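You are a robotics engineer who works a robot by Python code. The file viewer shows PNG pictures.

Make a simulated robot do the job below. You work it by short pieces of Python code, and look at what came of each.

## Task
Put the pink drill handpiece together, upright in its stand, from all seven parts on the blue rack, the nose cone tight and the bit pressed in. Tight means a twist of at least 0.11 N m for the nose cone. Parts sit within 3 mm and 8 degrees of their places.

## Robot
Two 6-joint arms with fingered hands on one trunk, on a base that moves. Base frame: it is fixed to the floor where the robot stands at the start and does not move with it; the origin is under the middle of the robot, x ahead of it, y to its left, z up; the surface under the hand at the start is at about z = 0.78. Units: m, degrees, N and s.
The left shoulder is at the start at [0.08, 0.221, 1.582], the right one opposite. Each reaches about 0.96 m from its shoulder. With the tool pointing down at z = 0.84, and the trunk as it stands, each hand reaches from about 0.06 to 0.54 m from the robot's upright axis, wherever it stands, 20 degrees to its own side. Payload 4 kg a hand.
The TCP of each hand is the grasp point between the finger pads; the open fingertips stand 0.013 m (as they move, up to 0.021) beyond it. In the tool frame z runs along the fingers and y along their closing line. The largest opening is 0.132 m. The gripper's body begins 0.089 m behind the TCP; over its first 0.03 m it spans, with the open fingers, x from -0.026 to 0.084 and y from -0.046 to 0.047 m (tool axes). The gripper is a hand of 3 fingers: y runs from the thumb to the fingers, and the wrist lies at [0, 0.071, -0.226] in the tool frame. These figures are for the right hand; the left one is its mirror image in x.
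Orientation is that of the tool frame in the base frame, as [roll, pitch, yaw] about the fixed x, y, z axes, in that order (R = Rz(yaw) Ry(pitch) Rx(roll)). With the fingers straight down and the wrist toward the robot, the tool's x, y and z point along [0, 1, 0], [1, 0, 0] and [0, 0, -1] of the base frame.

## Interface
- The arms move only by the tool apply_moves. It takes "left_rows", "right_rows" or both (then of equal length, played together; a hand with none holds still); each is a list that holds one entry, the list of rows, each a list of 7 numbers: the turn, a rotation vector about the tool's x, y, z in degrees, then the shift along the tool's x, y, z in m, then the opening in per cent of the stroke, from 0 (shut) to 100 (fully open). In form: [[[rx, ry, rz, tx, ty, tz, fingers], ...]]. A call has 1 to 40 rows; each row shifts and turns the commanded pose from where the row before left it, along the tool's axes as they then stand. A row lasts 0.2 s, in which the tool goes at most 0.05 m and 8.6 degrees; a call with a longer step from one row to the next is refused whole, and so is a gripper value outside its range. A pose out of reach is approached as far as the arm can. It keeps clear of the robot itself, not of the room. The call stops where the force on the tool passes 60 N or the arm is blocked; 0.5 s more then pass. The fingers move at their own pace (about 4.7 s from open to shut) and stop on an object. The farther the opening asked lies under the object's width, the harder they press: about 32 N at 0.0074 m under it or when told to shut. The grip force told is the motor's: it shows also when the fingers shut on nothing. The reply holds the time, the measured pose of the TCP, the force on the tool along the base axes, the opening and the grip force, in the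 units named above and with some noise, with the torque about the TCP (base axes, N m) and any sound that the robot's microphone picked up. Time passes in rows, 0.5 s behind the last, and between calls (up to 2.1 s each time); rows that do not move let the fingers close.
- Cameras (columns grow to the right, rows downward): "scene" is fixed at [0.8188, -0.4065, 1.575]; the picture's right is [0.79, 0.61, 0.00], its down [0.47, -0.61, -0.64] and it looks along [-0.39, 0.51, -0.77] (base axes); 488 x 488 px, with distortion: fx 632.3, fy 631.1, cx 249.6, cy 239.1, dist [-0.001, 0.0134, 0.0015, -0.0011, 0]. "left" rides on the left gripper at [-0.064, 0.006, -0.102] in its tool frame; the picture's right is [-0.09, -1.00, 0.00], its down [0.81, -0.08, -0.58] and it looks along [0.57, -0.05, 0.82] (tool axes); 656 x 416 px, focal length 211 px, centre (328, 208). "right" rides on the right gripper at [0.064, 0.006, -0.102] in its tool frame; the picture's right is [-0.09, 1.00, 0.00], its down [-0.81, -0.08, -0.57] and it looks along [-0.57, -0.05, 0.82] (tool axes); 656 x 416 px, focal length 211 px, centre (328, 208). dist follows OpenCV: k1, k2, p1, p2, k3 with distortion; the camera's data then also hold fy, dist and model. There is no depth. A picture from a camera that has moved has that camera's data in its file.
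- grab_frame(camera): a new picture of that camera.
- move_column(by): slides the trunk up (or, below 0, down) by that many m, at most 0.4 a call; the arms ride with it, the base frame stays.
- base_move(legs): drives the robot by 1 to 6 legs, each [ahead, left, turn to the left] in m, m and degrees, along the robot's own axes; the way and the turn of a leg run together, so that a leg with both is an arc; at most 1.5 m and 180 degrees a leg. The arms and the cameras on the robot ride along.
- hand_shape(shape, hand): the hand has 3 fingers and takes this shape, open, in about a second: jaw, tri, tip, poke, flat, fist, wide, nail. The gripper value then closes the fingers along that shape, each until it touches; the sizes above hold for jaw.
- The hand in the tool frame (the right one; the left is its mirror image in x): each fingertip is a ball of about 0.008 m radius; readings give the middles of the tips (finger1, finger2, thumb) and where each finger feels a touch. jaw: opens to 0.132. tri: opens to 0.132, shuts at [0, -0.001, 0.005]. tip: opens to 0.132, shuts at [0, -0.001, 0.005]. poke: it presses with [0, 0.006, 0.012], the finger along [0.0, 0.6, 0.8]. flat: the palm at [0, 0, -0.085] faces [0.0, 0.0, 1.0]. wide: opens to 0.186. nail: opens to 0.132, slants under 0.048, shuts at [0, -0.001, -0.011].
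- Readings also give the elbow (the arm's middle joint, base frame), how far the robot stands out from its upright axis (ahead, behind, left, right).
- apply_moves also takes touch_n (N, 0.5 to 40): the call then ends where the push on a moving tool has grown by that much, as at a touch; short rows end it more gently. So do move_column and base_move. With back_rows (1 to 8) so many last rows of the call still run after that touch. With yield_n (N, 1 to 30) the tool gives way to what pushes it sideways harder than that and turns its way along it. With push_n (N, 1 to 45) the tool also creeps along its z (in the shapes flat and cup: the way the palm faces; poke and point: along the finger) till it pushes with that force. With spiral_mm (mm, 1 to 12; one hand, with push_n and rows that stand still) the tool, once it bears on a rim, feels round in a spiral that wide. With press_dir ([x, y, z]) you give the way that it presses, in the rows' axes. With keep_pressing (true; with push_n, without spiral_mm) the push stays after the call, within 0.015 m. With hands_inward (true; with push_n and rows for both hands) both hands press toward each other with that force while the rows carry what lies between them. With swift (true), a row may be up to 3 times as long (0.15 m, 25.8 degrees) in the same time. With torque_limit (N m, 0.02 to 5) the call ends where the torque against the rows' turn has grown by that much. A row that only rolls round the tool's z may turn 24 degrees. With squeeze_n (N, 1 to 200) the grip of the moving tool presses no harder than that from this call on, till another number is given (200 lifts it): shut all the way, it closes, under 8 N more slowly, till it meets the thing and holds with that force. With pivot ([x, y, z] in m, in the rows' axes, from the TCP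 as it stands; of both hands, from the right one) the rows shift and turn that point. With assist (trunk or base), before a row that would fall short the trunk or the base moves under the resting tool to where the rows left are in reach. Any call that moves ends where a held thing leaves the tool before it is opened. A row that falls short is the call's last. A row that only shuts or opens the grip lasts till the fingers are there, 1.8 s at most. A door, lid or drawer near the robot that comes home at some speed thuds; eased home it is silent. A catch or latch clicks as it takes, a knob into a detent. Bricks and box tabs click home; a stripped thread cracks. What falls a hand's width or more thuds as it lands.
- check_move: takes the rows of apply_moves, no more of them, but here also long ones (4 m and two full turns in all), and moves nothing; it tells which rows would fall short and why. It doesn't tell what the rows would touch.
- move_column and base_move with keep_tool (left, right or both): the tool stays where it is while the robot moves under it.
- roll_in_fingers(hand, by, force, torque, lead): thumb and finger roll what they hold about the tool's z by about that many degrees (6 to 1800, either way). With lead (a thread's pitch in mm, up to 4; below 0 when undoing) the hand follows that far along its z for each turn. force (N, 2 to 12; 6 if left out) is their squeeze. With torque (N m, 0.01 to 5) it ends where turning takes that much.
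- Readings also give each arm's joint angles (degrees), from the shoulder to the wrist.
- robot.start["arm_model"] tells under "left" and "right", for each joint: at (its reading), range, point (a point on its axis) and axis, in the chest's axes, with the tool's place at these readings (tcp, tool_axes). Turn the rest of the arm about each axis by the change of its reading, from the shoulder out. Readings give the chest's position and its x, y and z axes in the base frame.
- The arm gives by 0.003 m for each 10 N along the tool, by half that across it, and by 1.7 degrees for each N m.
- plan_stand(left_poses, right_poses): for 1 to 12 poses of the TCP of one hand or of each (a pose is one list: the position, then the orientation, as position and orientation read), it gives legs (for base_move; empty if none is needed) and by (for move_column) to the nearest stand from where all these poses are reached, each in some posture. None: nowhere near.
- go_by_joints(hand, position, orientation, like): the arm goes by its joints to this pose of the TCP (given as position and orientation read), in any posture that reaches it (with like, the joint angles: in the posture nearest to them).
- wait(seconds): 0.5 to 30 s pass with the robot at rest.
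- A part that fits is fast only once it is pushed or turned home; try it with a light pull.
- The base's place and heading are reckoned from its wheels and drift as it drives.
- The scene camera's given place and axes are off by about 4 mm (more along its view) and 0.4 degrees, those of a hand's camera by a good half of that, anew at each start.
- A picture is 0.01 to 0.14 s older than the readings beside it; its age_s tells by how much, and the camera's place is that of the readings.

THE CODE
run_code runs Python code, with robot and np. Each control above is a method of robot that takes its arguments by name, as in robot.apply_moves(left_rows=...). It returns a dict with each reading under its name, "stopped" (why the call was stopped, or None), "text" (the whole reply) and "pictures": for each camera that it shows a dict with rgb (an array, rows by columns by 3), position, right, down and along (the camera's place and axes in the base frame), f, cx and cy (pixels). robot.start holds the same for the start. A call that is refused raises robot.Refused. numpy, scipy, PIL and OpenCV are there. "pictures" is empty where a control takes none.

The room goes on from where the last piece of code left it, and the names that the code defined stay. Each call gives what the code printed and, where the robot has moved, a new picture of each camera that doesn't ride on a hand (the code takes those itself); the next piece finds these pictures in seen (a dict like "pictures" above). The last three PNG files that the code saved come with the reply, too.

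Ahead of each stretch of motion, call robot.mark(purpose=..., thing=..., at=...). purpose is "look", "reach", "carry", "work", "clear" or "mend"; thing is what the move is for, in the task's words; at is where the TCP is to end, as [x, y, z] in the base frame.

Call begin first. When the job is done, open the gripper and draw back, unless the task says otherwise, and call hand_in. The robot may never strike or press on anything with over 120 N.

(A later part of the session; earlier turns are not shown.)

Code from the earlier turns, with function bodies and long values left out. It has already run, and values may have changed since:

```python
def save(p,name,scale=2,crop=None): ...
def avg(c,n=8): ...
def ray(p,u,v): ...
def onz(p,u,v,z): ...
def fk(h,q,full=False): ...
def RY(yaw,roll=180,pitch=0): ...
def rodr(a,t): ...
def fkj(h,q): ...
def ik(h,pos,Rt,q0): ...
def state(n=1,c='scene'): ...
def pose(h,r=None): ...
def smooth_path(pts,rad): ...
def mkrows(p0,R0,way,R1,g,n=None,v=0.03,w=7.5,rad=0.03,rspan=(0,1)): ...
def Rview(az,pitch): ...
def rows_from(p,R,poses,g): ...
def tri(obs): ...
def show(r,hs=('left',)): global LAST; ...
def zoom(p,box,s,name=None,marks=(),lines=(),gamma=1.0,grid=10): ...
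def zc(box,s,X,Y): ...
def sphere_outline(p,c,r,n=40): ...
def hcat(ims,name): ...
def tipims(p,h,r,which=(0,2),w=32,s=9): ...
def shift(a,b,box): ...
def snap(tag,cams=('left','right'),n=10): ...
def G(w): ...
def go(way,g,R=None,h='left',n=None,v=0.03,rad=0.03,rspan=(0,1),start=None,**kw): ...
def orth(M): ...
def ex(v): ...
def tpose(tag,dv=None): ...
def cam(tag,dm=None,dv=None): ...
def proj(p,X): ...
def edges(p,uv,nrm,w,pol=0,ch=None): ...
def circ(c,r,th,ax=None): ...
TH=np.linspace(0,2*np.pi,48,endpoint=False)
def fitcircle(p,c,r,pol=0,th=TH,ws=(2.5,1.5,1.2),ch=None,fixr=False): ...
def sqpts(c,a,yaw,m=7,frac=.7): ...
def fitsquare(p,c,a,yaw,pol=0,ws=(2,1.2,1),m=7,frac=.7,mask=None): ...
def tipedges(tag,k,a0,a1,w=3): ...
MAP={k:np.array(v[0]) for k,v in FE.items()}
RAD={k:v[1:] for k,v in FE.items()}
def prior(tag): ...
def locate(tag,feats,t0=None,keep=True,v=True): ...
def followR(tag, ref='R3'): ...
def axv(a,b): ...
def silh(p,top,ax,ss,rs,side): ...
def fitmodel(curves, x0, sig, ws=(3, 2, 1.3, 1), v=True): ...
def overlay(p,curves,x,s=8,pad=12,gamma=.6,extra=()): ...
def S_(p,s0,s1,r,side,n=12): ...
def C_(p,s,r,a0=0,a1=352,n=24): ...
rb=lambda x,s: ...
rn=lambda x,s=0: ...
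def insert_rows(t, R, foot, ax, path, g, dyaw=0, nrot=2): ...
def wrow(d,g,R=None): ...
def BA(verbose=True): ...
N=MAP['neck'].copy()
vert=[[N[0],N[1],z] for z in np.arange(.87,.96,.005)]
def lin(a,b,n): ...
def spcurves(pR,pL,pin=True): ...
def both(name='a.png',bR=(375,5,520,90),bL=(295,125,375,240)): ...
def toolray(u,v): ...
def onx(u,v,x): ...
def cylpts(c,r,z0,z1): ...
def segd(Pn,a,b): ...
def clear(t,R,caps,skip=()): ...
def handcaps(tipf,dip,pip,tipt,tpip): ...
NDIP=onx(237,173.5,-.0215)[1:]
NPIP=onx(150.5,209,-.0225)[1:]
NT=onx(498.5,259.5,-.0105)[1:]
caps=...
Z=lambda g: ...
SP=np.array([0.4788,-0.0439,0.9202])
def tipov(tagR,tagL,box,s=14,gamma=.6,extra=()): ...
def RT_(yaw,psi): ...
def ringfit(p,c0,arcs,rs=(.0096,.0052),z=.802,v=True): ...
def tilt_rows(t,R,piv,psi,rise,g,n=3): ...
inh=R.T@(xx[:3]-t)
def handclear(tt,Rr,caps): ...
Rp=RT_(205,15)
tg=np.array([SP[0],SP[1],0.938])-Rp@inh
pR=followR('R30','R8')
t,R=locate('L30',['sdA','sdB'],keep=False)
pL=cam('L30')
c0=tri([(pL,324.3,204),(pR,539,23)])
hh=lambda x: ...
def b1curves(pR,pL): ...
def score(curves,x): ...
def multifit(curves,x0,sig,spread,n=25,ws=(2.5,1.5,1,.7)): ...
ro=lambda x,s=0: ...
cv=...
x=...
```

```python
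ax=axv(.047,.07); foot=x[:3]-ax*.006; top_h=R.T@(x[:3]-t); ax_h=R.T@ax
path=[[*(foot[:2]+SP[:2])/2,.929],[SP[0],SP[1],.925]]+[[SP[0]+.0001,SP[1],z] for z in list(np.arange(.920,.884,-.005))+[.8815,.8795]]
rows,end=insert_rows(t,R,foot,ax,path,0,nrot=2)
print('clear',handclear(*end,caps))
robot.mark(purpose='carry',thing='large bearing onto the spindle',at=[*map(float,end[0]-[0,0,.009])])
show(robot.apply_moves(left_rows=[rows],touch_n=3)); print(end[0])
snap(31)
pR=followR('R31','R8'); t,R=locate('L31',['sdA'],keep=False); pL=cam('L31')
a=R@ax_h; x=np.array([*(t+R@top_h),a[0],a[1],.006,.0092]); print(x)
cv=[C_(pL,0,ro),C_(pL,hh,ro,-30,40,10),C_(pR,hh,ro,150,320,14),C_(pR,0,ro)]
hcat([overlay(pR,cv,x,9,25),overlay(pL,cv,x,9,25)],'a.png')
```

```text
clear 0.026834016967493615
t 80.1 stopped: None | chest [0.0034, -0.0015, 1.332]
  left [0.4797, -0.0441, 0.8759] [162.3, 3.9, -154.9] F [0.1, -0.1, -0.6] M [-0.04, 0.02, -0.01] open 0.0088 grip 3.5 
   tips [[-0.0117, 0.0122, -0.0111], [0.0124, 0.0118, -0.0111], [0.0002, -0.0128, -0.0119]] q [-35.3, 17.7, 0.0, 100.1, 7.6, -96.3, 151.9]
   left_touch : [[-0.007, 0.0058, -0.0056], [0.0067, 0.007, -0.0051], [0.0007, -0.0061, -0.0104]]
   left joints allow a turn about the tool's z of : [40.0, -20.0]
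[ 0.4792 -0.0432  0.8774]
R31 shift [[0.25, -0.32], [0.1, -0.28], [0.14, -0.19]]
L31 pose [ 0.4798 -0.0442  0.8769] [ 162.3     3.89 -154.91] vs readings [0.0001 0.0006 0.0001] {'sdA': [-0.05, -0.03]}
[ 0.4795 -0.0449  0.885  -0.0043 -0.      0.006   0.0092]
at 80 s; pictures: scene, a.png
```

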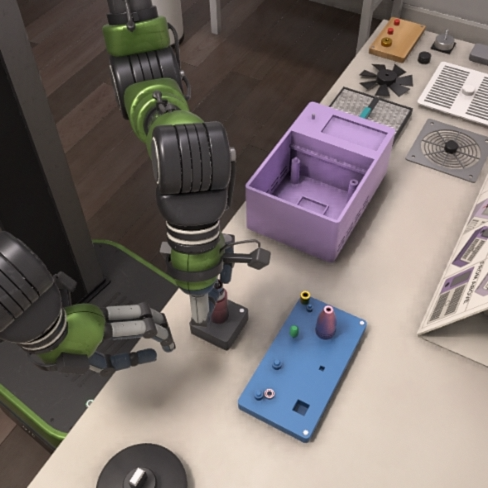

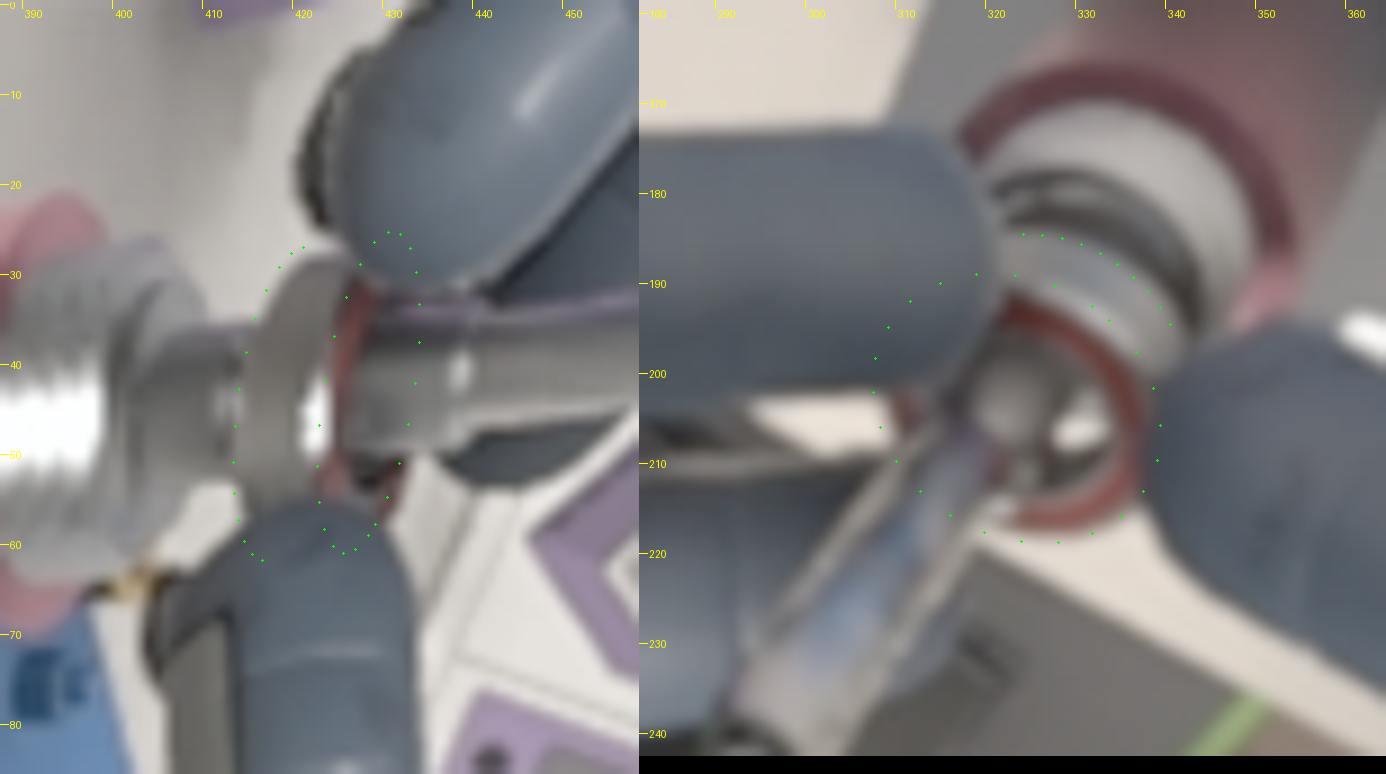

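```python
cv=[C_(pL,0,ro,195,250,8),C_(pL,0,.0053,-100,30,12),C_(pL,hh,ro,-30,40,10),C_(pR,hh,ro,165,275,14),S_(pR,.003,.006,ro,-1,5)]
x=multifit(cv,[0.4797,-0.0452,0.885,0,0,.006,.009],[.002,.002,.001,.06,.06,.0002,.0003],[.0005,.0005,.0003,.04,.04,0,0],n=14)
hcat([overlay(pR,cv,x,12,14,extra=[vert[:8],circ([*SP[:2],.8767],.005,TH)]),overlay(pL,cv,x,12,22,extra=[vert,circ([*SP[:2],.8707],.008,TH)])],'a.png')
print(np.degrees(x[3:5]),'offset',x[:3]-axv(*x[3:5])*.006-SP)
```

```text
3.447 [ 0.4801 -0.0451  0.8849  0.0267  0.0227  0.0059  0.0091]
3.447 [ 0.4801 -0.0451  0.8849  0.0294  0.0249  0.0059  0.0091]
3.445 [ 0.4801 -0.0451  0.8849  0.0295  0.0173  0.0059  0.0091]
3.444 [ 0.4801 -0.0451  0.8849  0.0274  0.0146  0.0059  0.0091]
[1.5278 1.2981] offset [ 0.0012 -0.0013 -0.0413]
at 80 s; pictures: none, as the robot has not moved
```

```python
robot.mark(purpose='work',thing='seat the large bearing on the spindle',at=[*map(float,t+[-.001,.0012,-.009])])
rows=[wrow([-.0011,.0012,-.0005],0),wrow([0,0,-.0005],0)]+[wrow([0,0,-.0014],0)]*6
show(robot.apply_moves(left_rows=[rows],touch_n=3))
snap(32)
pR=followR('R32','R8'); t,R=locate('L32',['sdA'],keep=False); pL=cam('L32')
a=R@ax_h; x=np.array([*(t+R@top_h),a[0],a[1],.006,.0091]); print(x)
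cv=[C_(pL,0,ro),C_(pL,hh,ro,-30,40,10),C_(pR,hh,ro,150,320,14),C_(pR,0,ro)]
x=np.array([N[0],N[1],.8767,0,0,.006,.0091])
hcat([overlay(pR,cv,x,9,25),overlay(pL,cv,x,9,25)],'a.png')
```

```text
t 82.3 stopped: None | chest [0.0032, -0.0015, 1.332]
  left [0.4803, -0.0419, 0.8684] [162.3, 3.9, -154.9] F [0.1, -0.2, 1.6] M [-0.02, 0.05, 0.03] open 0.0089 grip 3.5 
   tips [[-0.0117, 0.0122, -0.0111], [0.0124, 0.0118, -0.0111], [0.0002, -0.0128, -0.0119]] q [-35.2, 17.0, 0.0, 99.6, 7.6, -95.1, 151.6]
   left_touch : [[-0.0076, 0.0069, -0.0044], [0.0074, 0.007, -0.0052], [0.0004, -0.0063, -0.0097]]
   left joints allow a turn about the tool's z of : [40.0, -20.0]
R32 shift [[0.29, -0.22], [0.2, -0.1], [0.12, -0.25]]
L32 pose [ 0.4788 -0.0422  0.8684] [ 162.27    3.92 -154.91] vs readings [-0.0007  0.0003  0.0002] {'sdA': [-0.06, 0.03]}
[ 0.4786 -0.0429  0.8766 -0.0046 -0.0006  0.006   0.0091]
at 82 s; pictures: scene, a.png
```

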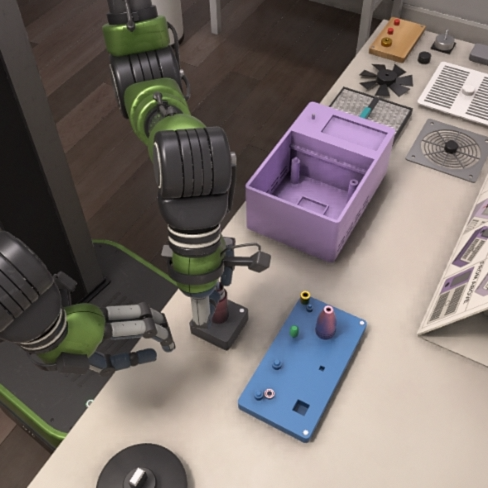

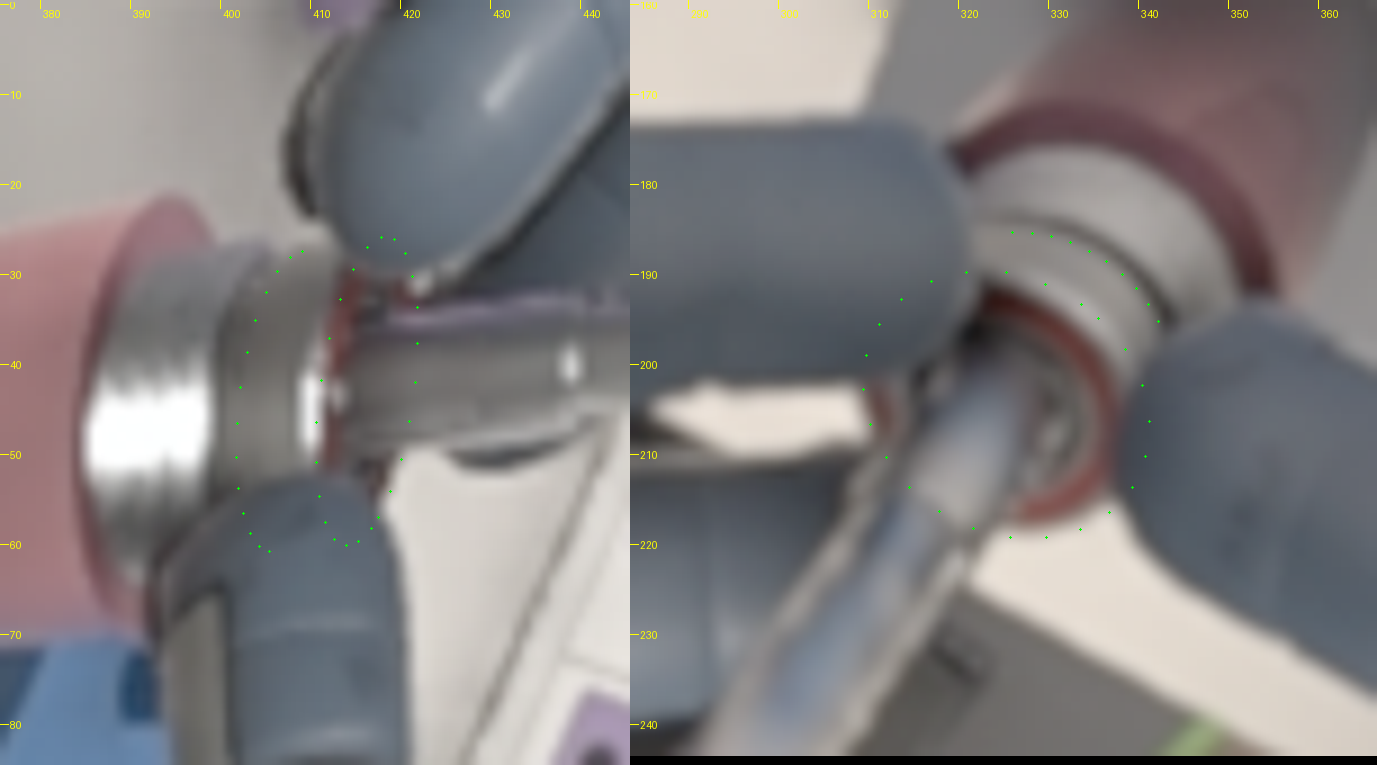

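```python
capsO=handcaps((.0178,-.0105),NDIP-[.004,0],NPIP-[.003,0],(-.019,-.0122),NT+[.003,0]); capsC=handcaps((.009,-.011),NDIP-[.012,0],NPIP-[.008,0],(-.01,-.012),NT+[.008,0])
for yaw in (172,177,182,187):
    Rr=RY(yaw); tt=MAP['collet']-Rr@[0,.0035,0]; tt[2]=0.7955; print(yaw,clear(tt,Rr,capsO+capsC,('collet','p1','p2','b2')))
RC=RY(180); tg=MAP['collet']-RC@[0,.0035,0]; tg[2]=0.822
robot.mark(purpose='clear',thing='large bearing on the spindle',at=[float(t[0]),float(t[1]),0.935])
show(robot.apply_moves(left_rows=[[Z(G(.02))]+mkrows(t,R,[t+[0,-.001,.066]],R,G(.02),n=5)]))
t2,R2_=t+[0,-.001,.066],R
robot.mark(purpose='reach',thing='brass spacer',at=[*map(float,tg[:2]),0.7955])
go([[0.52,0.0,.94],[tg[0],tg[1],.89],tg],G(.02),R=RC,start=(t2,R2_),n=12,rspan=(.05,.7))
snap(33); t,R=locate('L33',['collet','cone']); pL=cam('L33'); pR=followR('R33','R8')
print('in hand',R.T@(MAP['collet']-t)); save(pL,'b.png',2); zoom(pR,(375,5,520,90),8,'a.png',gamma=.7,lines=[proj(pR,vert)])
```

```text
172 {'cone': np.float64(27.5), 'bit': np.float64(17.3), 'p3': np.float64(1.2)}
177 {'cone': np.float64(28.5), 'bit': np.float64(13.5), 'p3': np.float64(2.1)}
182 {'cone': np.float64(27.9), 'bit': np.float64(10.1), 'p3': np.float64(3.1)}
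187 {'cone': np.float64(25.0), 'bit': np.float64(7.1), 'p3': np.float64(2.6)}
t 84.7 stopped: None | chest [0.0034, -0.0015, 1.332]
  left [0.4781, -0.0443, 0.9329] [162.4, 3.9, -154.9] F [0.2, 0.0, 0.1] M [0.01, 0.03, -0.02] open 0.0196 grip 0.1 
   tips [[-0.0112, 0.0178, -0.0107], [0.0123, 0.018, -0.0106], [-0.0001, -0.0186, -0.012]] q [-35.5, 21.1, 0.0, 105.3, 7.7, -104.8, 153.1]
   left joints allow a turn about the tool's z of : [30.0, -20.0]
t 87.6 stopped: None | chest [0.0036, -0.001, 1.332]
  left [0.5592, 0.0537, 0.8207] [-180.0, 0.3, 179.9] F [0.3, 0.8, -0.7] M [0.0, -0.03, -0.04] open 0.0196 grip 0.0 
   tips [[-0.0112, 0.0178, -0.0107], [0.0123, 0.018, -0.0106], [-0.0001, -0.0186, -0.012]] q [-11.4, 17.2, 0.0, 89.5, 39.3, -95.4, 109.0]
   left joints allow a turn about the tool's z of : [30.0, -60.0]
L33 pose [0.5586 0.0537 0.8209] [-179.95    0.31  179.87] vs readings [-0.0004  0.0005  0.0002] {'collet': [-0.04, 0.03]}
R33 shift [[0.05, 0.14], [-0.52, -0.02], [0.07, 0.02]]
in hand [-0.0008  0.0036  0.009 ]
at 88 s; pictures: scene, b.png, a.png
```

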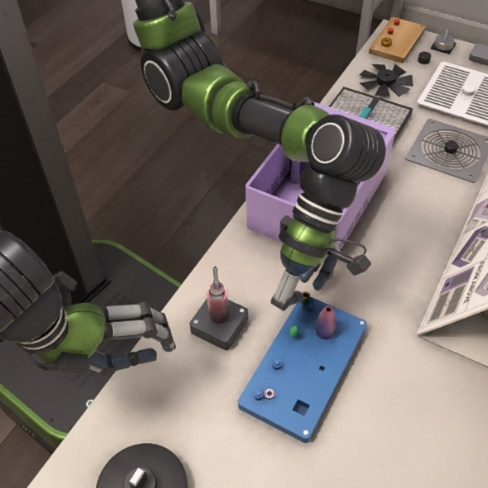

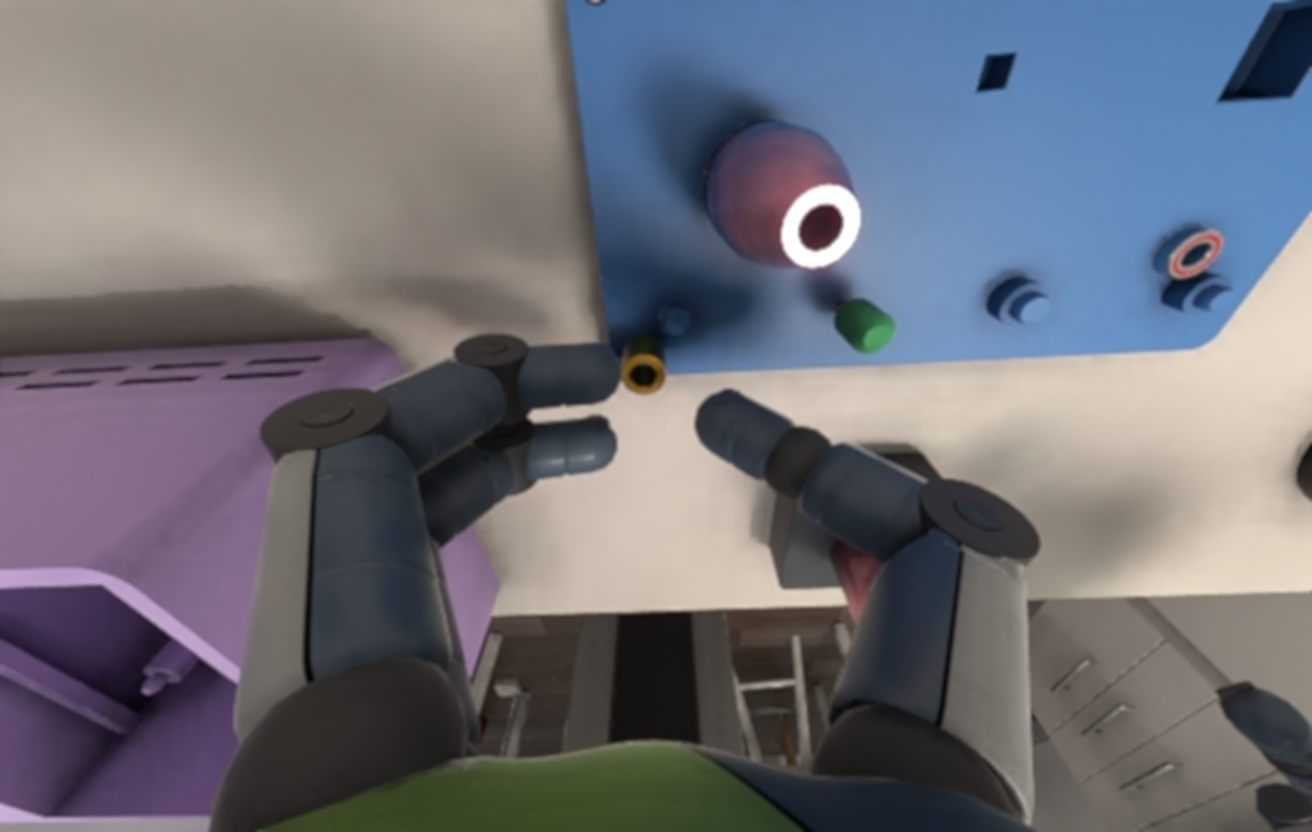

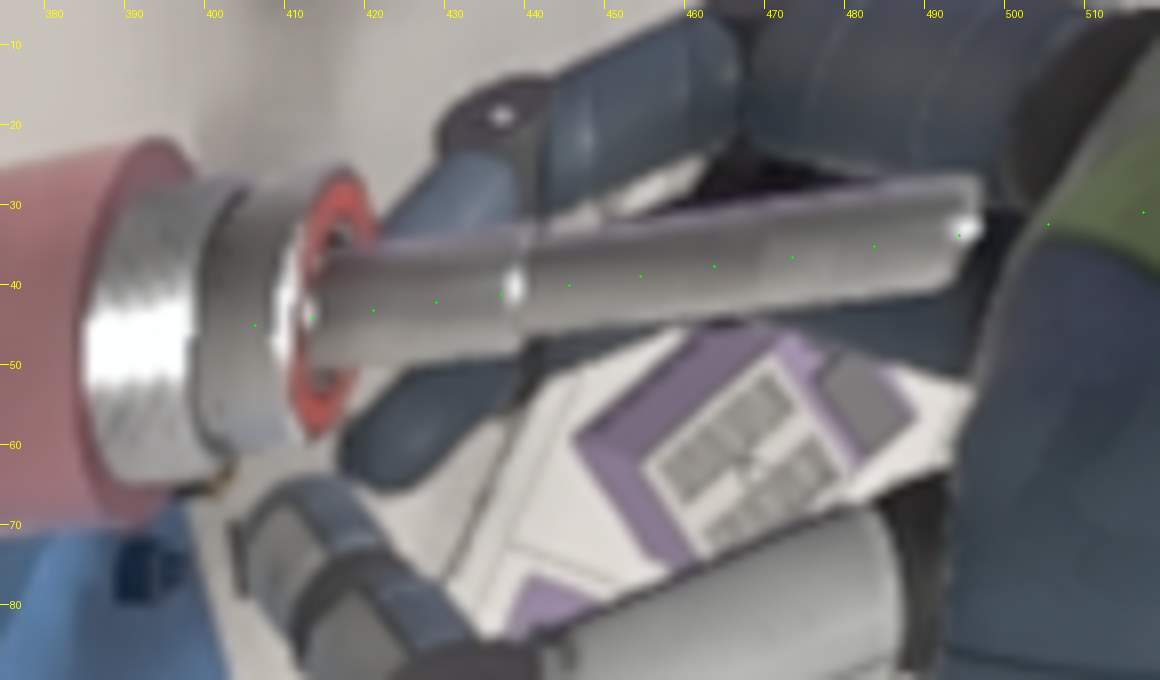

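```python
RAD['cone']=(.0035,1); RAD['collet']=(.0043,1)
t,R=locate('L33',['collet','cone','b2'])
tg=MAP['collet']-RC@[0,.0035,0]; tg[2]=0.7955
go([tg],G(.02),R=RC,start=(t,R),n=4)
snap(34,('left',)); t,R=locate('L34',['collet','cone','b2'],t0=tg); pL=cam('L34')
print('in hand',R.T@(MAP['collet']-t)); zoom(pL,(270,160,390,255),9,'a.png',gamma=.6,lines=[proj(pL,circ(MAP['collet'],.0065,TH))])
```

```text
L33 pose [0.5588 0.0536 0.8212] [-179.99    0.26  179.79] vs readings [-0.0001  0.0004  0.0005] {'collet': [-0.13, 0.13], 'cone': [0.08, -0.11], 'b2': [-0.06, 0.09]}
t 88.9 stopped: None | chest [0.0023, 0.0001, 1.3328]
  left [0.5578, 0.0545, 0.7968] [-179.7, 0.0, 179.8] F [0.4, 0.2, -0.4] M [0.02, 0.0, 0.02] open 0.0196 grip 0.1 
   tips [[-0.0112, 0.0178, -0.0107], [0.0123, 0.018, -0.0106], [-0.0001, -0.0186, -0.012]] q [-11.3, 16.8, 0.0, 85.8, 39.5, -92.5, 106.7]
   left joints allow a turn about the tool's z of : [40.0, -60.0]
L34 pose [0.5588 0.0533 0.797 ] [-179.66   -0.1   179.89] vs readings [-0.0003 -0.      0.0003] {'collet': [0.04, 0.12], 'cone': [-0.02, -0.04]}
in hand [-0.0006  0.0039 -0.015 ]
at 89 s; pictures: scene, a.png
```

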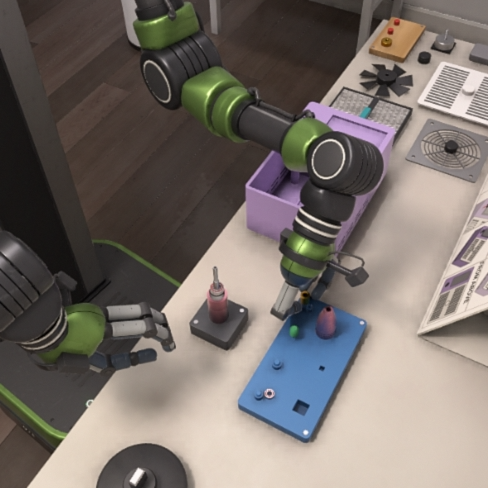

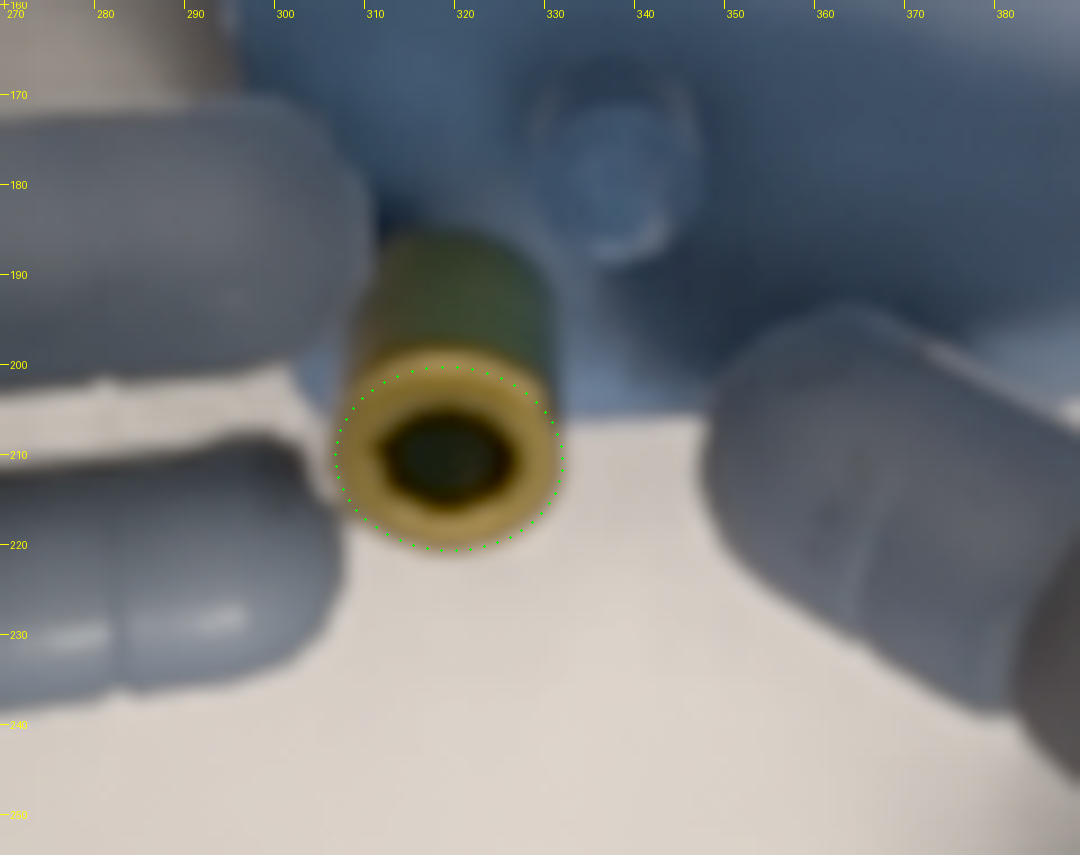

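```python
r=show(robot.apply_moves(left_rows=[[wrow([.0004,.0006,-.0015],0)]+[Z(0)]*2],squeeze_n=4))
snap(35,('left',)); t,R=locate('L35',['cone','b2'],keep=False); pL=cam('L35')
c=fitcircle(pL,MAP['collet'],.0043,1); inh=R.T@(c[0]-t)
print('in hand',inh,c); zoom(pL,(270,160,390,255),9,'a.png',gamma=.6,lines=[proj(pL,circ(MAP['collet'],.0065,TH))])
```

```text
t 90.1 stopped: None | chest [0.0022, 0.0001, 1.3328]
  left [0.56, 0.0545, 0.7933] [-179.5, -0.1, -180.0] F [0.1, -0.6, 0.8] M [0.0, 0.02, -0.01] open 0.0035 grip 4.0 
   tips [[-0.0116, 0.0089, -0.0108], [0.0119, 0.0101, -0.0113], [0.0003, -0.0111, -0.0119]] q [-11.1, 16.9, 0.0, 85.3, 39.5, -92.3, 106.3]
   left_mean force : [0.04, -0.27, 1.88]
   left_touch : [[-0.0056, 0.0058, -0.0099], [0.0058, 0.0055, -0.0105], [-0.0007, -0.0051, -0.0101]]
   right_mean force : [0.28, -0.03, -0.07]
   left joints allow a turn about the tool's z of : [40.0, -60.0]
L35 pose [0.5597 0.0541 0.7946] [-179.54   -0.12  179.97] vs readings [-0.0006 -0.0003  0.0004] {'cone': [0.01, 0.02]}
in hand [-0.0004  0.0014 -0.0174] (array([0.5601, 0.0557, 0.812 ]), np.float64(0.003964588848958642), np.float64(0.20285909292653792), np.float64(1.0))
at 90 s; pictures: scene, a.png
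```

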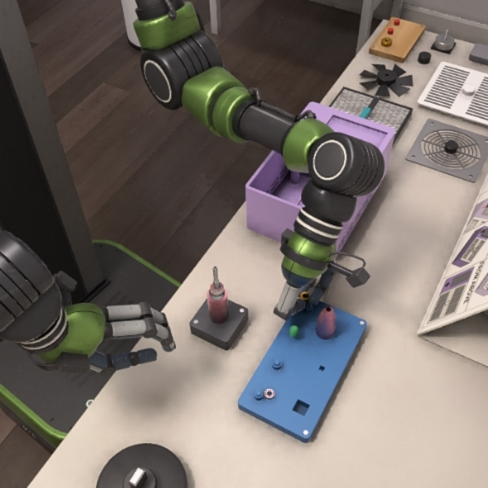

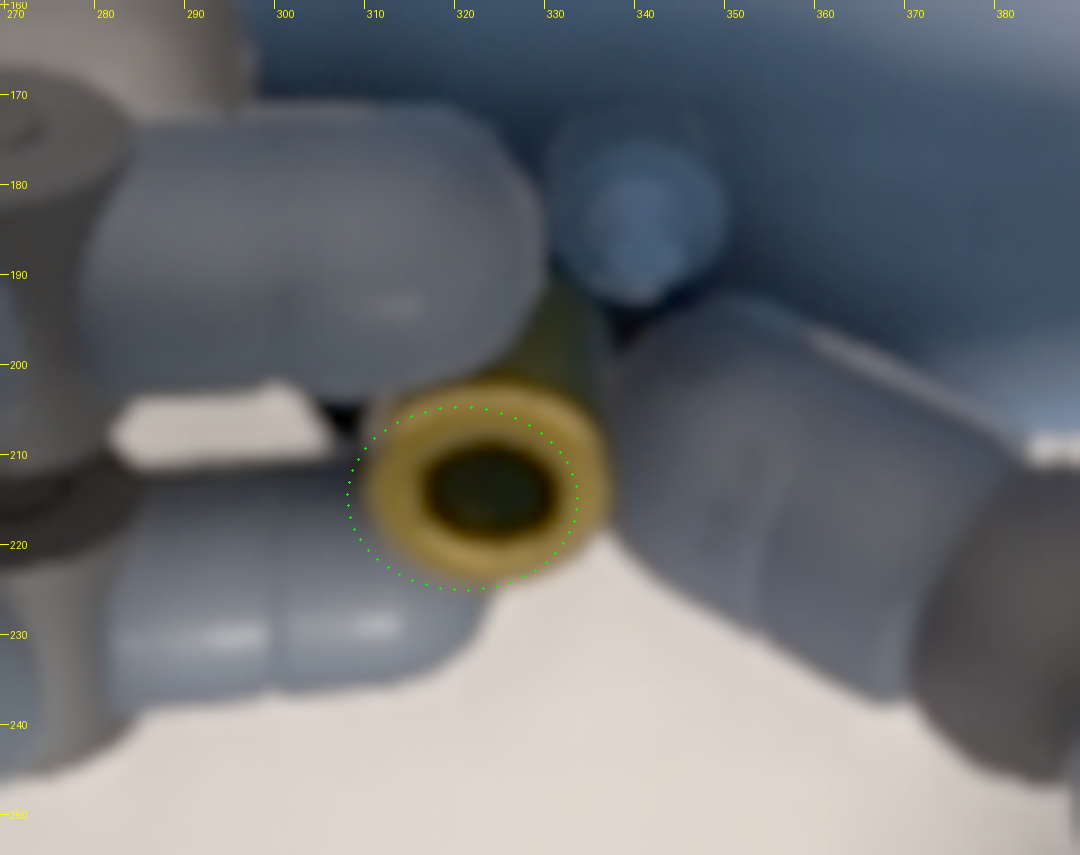

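```python
robot.mark(purpose='carry',thing='brass spacer onto the spindle',at=[0.479,-0.045,0.875])
r=show(robot.apply_moves(left_rows=[[wrow([0,0,.004],0),wrow([0,0,.006],0)]]))
snap(36,('left',)); t,R=locate('L36',['cone','b2'],keep=False); pL=cam('L36')
c=fitcircle(pL,t+R@inh,.0043,1); d=R.T@(c[0]-t)-inh; print('slip',d)
if r['stopped'] is None and np.linalg.norm(d)<.0012 and r['left_grip_force']>2:
    Rp=RY(205); tg=np.array([SP[0],SP[1],0.946])-Rp@inh
    go([t+[0,0,.075],[0.52,0.0,tg[2]+.012],[tg[0],tg[1],tg[2]+.008],tg],0,R=Rp,start=(t,R),n=14,rad=.04,rspan=(.2,.9)); print(tg)
    snap(37)
    pR=followR('R37','R8'); t,R=locate('L37',['sdA','sdB'],keep=False); pL=cam('L37')
    both(bR=(470,0,580,70),bL=(290,110,385,235))
else: zoom(pL,(270,160,390,255),9,'a.png',gamma=.6)
```

```text
t 91.0 stopped: None | chest [0.0023, 0.0001, 1.3328]
  left [0.5607, 0.0525, 0.8047] [-179.7, -0.1, 180.0] F [-0.1, 0.3, 0.4] M [0.0, -0.01, 0.01] open 0.0032 grip 4.2 
   tips [[-0.0116, 0.0089, -0.0108], [0.0119, 0.0101, -0.0113], [0.0003, -0.0111, -0.0119]] q [-11.2, 17.2, 0.0, 86.5, 39.5, -93.4, 107.3]
   left_touch : [[-0.0055, 0.0057, -0.01], [0.0059, 0.0053, -0.0095], [0.0, -0.0042, -0.0118]]
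   left joints allow a turn about the tool's z of : [40.0, -60.0]
L36 pose [0.5607 0.0538 0.804 ] [-179.69   -0.13  179.96] vs readings [-0.0002  0.0013 -0.0007] {'cone': [-0.03, 0.01], 'b2': [-0.01, -0.04]}
slip [ 0.0004 -0.0002  0.    ]
t 94.5 stopped: None | chest [0.002, -0.0003, 1.3328]
  left [0.4803, -0.0456, 0.9262] [179.8, 0.0, -154.8] F [0.4, 0.3, 0.0] M [0.0, 0.0, -0.02] open 0.0032 grip 3.9 
   tips [[-0.0116, 0.0089, -0.0108], [0.0119, 0.0101, -0.0113], [0.0003, -0.0111, -0.0119]] q [-28.7, 13.5, 0.0, 113.8, 22.3, -92.8, 151.9]
   left_touch : [[-0.0066, 0.0058, -0.0098], [0.0068, 0.0055, -0.0093], [0.0, -0.004, -0.0121]]
   left joints allow a turn about the tool's z of : [50.0, -20.0]
[ 0.479  -0.0453  0.9286]
R37 shift [[0.18, -0.33], [-0.37, -0.23], [0.04, -0.19]]
L37 pose [ 0.4796 -0.0458  0.927 ] [ 179.89   -0.02 -154.83] vs readings [-0.0002  0.0006  0.0003] {'sdA': [-0.17, -0.06], 'sdB': [0.1, 0.08]}
at 94 s; pictures: scene, a.png
```

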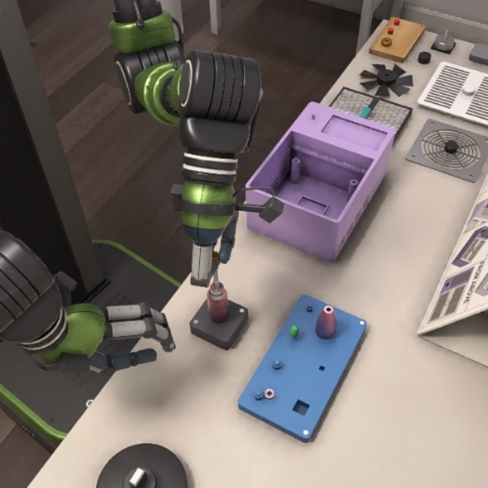

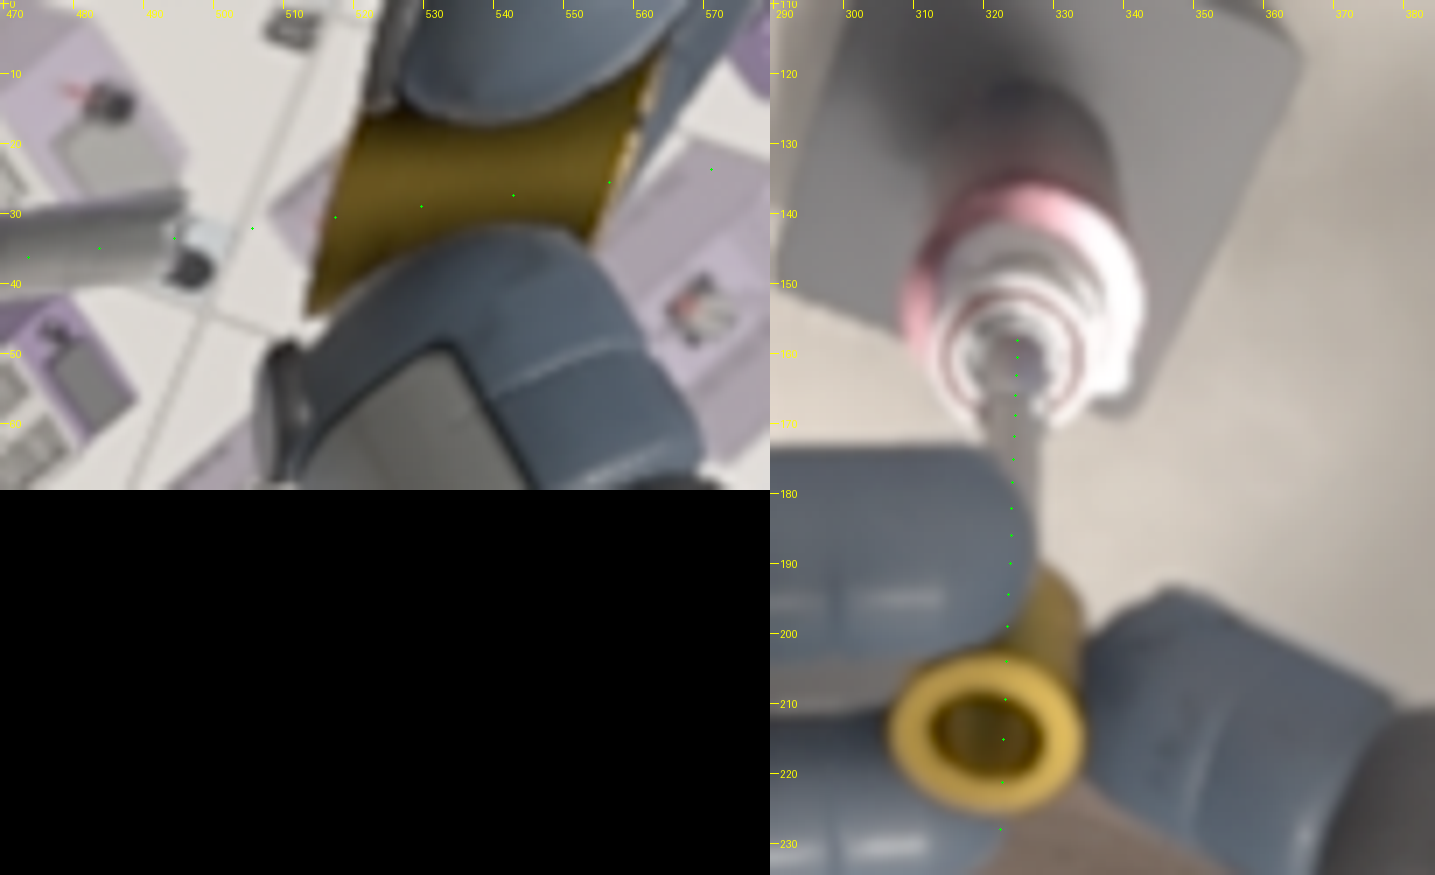

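```python
c0=tri([(pL,320.5,214.3),(pR,559,21.5)]); print(c0)
def spacercurves(pR,pL): return [C_(pL,0,ro,0,345,24),C_(pL,0,lambda x:x[7],0,345,24),C_(pL,hh,ro,-50,-5,6),S_(pL,.006,.015,ro,-1,5),
    C_(pR,hh,ro,185,315,14),C_(pR,0,ro,190,280,12)]
cv=spacercurves(pR,pL)
x=multifit(cv,[*c0[0],-.03,.05,.016,.0069,.0042],[.002,.002,.002,.15,.15,.0004,.0004,.0004],[.0005,.0005,.0005,.05,.05,0,0,0],n=12)
hcat([overlay(pR,cv,x,10,extra=[circ(x[:3]-axv(*x[3:5])*x[5],x[6],TH,axv(*x[3:5]))]),overlay(pL,cv,x,10)],'a.png'); ax=axv(*x[3:5]); foot=x[:3]-ax*x[5]; print(np.degrees(x[3:5]),foot,SP)
```

```text
(array([ 0.4786, -0.0424,  0.9452]), array([0.0004, 0.0004]))
4.03 [ 0.4785 -0.0427  0.9451 -0.0253  0.0356  0.0153  0.0068  0.0042]
4.03 [ 0.4785 -0.0427  0.945  -0.025   0.0362  0.0153  0.0068  0.0042]
4.03 [ 0.4785 -0.0427  0.945  -0.0242  0.0369  0.0153  0.0068  0.0042]
4.03 [ 0.4785 -0.0428  0.945  -0.0241  0.0373  0.0153  0.0068  0.0042]
[-1.4488  2.0397] [ 0.4789 -0.0433  0.9297] [ 0.4788 -0.0439  0.9202]
at 94 s; pictures: a.png
```

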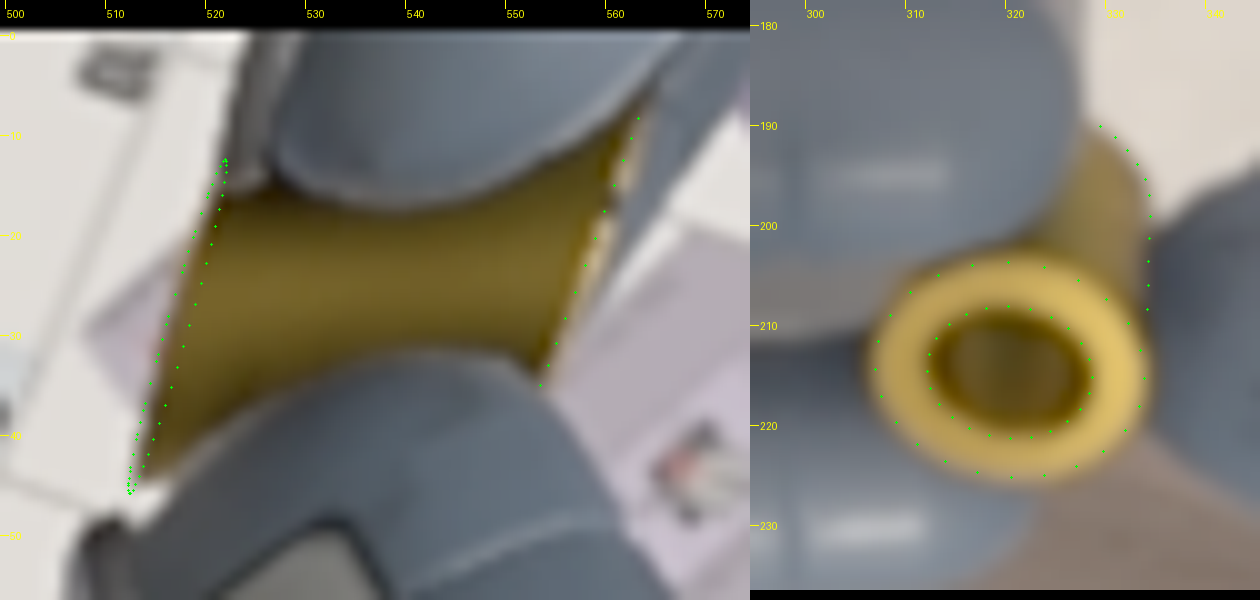

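```python
top_h=R.T@(x[:3]-t); ax_h=R.T@ax
rows,end=insert_rows(t,R,foot,ax,lin(foot,[SP[0],SP[1]+.0002,.923],3),0,nrot=3)
show(robot.apply_moves(left_rows=[rows]))
def look(k,feats=('sdA','sdB')):
    global pR,pL,t,R
    snap(k); pR=followR(f'R{k}','R8'); t,R=locate(f'L{k}',list(feats),keep=False); pL=cam(f'L{k}')
def spacerfit():
    global x,ax,foot,cv
    a=R@ax_h; cv=spacercurves(pR,pL)
    x=multifit(cv,[*(t+R@top_h),a[0],a[1],.0153,.0068,.0042],[.001,.001,.001,.05,.05,.0001,.0001,.0001],[.0003,.0003,.0003,.02,.02,0,0,0],n=4)
    ax=axv(*x[3:5]); foot=x[:3]-ax*x[5]; print('pred',t+R@top_h,'tilt',np.degrees(x[3:5]),'foot',foot)
look(38); spacerfit()
if np.linalg.norm(foot[:2]-SP[:2])<.001:
    rows,end=insert_rows(t,R,foot,np.array([0,0,1.]),[[*(SP[:2]*.6+foot[:2]*.4),z] for z in (.921,.918,.914,.909,.904,.899,.8955)],0)
    show(robot.apply_moves(left_rows=[rows],touch_n=3)); look(39,('sdA',)); spacerfit()
hcat([overlay(pR,cv,x,9,20,extra=[vert]),overlay(pL,cv,x,9,20,extra=[vert])],'a.png')
```

```text
t 95.4 stopped: None | chest [0.0021, -0.0003, 1.3328]
  left [0.4801, -0.0459, 0.9201] [177.3, -0.6, -154.8] F [0.0, -0.8, -0.5] M [0.01, 0.0, -0.02] open 0.0032 grip 3.7 
   tips [[-0.0116, 0.0089, -0.0108], [0.0119, 0.0101, -0.0113], [0.0003, -0.0111, -0.0119]] q [-29.4, 14.4, 0.0, 111.8, 21.1, -94.2, 152.3]
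   left_touch : [[-0.0062, 0.0059, -0.0098], [0.006, 0.0054, -0.0102], [0.0002, -0.0032, -0.0123]]
   left joints allow a turn about the tool's z of : [40.0, -20.0]
R38 shift [[0.24, -0.32], [-0.24, -0.24], [0.08, -0.19]]
L38 pose [ 0.4786 -0.0459  0.9201] [ 177.3    -0.62 -154.9 ] vs readings [-0.001   0.     -0.0001] {'sdA': [0.1, 0.1], 'sdB': [-0.18, -0.04]}
3.929 [ 0.4784 -0.0434  0.9387  0.0111  0.0085  0.0153  0.0068  0.0042]
3.927 [ 0.4784 -0.0434  0.9387  0.0102  0.0092  0.0153  0.0068  0.0042]
3.927 [ 0.4784 -0.0434  0.9387  0.0097  0.008   0.0153  0.0068  0.0042]
3.927 [ 0.4784 -0.0434  0.9387  0.0102  0.0089  0.0153  0.0068  0.0042]
pred [ 0.4781 -0.0435  0.9382] tilt [0.638  0.4854] foot [ 0.4783 -0.0435  0.9234]
t 97.4 stopped: None | chest [0.002, -0.0003, 1.3328]
  left [0.4776, -0.0461, 0.8925] [177.3, -0.6, -154.8] F [-0.1, 0.1, -0.7] M [0.01, 0.01, -0.04] open 0.0032 grip 4.3 
   tips [[-0.0116, 0.0089, -0.0108], [0.0119, 0.0101, -0.0113], [0.0003, -0.0111, -0.0119]] q [-29.4, 12.4, 0.0, 109.3, 21.0, -90.1, 150.7]
   left_touch : [[-0.0058, 0.0057, -0.0091], [0.0056, 0.0057, -0.0095], [-0.0006, -0.0034, -0.0119]]
   left joints allow a turn about the tool's z of : [50.0, -20.0]
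R39 shift [[0.2, -0.32], [-0.05, -0.18], [0.08, -0.14]]
L39 pose [ 0.4782 -0.0455  0.8929] [ 177.28   -0.6  -154.85] vs readings [ 0.0005  0.0003 -0.0001] {'sdA': [-0.0, -0.05]}
3.459 [ 0.4777 -0.0432  0.9111  0.0034 -0.0073  0.0153  0.0069  0.0043]
3.458 [ 0.4777 -0.0432  0.9111  0.0039 -0.0072  0.0153  0.0069  0.0043]
3.458 [ 0.4777 -0.0432  0.9111  0.0026 -0.0097  0.0153  0.0069  0.0043]
3.449 [ 0.4777 -0.0432  0.9111  0.002  -0.0134  0.0153  0.0069  0.0043]
pred [ 0.4777 -0.0432  0.9111] tilt [ 0.1942 -0.4158] foot [ 0.4776 -0.0431  0.8958]
at 97 s; pictures: scene
```

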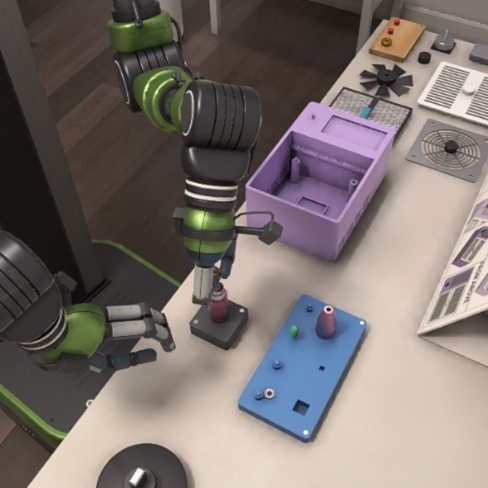

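```python
robot.mark(purpose='work',thing='seat the brass spacer on the large bearing',at=[*map(float,t+[.001,-.0007,-.019])])
rows=[wrow([.0011,-.0006,-.0008],0),wrow([0,0,-.0007],0)]+[wrow([0.00003,0,-.0015],0)]*3+[wrow([0.00004,0,-.0025],0)]*4+[wrow([0,0,-.0015],0)]*3
show(robot.apply_moves(left_rows=[rows],touch_n=4)); look(40,('sdA',))
print('top',t+R@top_h); x=np.array([N[0],N[1],.8922,0,0,.0155,.0068,.0042]); cv=spacercurves(pR,pL)
hcat([overlay(pR,cv,x,9,25),overlay(pL,cv,x,9,25)],'a.png')
```

```text
t 100.1 stopped: None | chest [0.0019, -0.0003, 1.3328]
  left [0.4807, -0.0465, 0.8739] [177.3, -0.6, -154.8] F [-0.1, 0.6, 0.5] M [0.02, 0.01, -0.02] open 0.0032 grip 3.7 
   tips [[-0.0116, 0.0089, -0.0108], [0.0119, 0.0101, -0.0113], [-0.0008, -0.0097, -0.0122]] q [-29.3, 11.6, 0.0, 107.0, 21.1, -87.1, 149.5]
   left_touch : [[-0.0062, 0.0062, -0.0089], [0.006, 0.0058, -0.0085], [-0.0005, -0.0042, -0.0119]]
   left joints allow a turn about the tool's z of : [50.0, -20.0]
R40 shift [[0.19, -0.27], [0.23, -0.08], [0.07, -0.15]]
L40 pose [ 0.4804 -0.0465  0.8744] [ 177.32   -0.6  -154.87] vs readings [-0.0007  0.0008  0.0001] {'sdA': [-0.09, 0.02]}
top [ 0.4799 -0.0441  0.8925]
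at 100 s; pictures: scene, a.png
```

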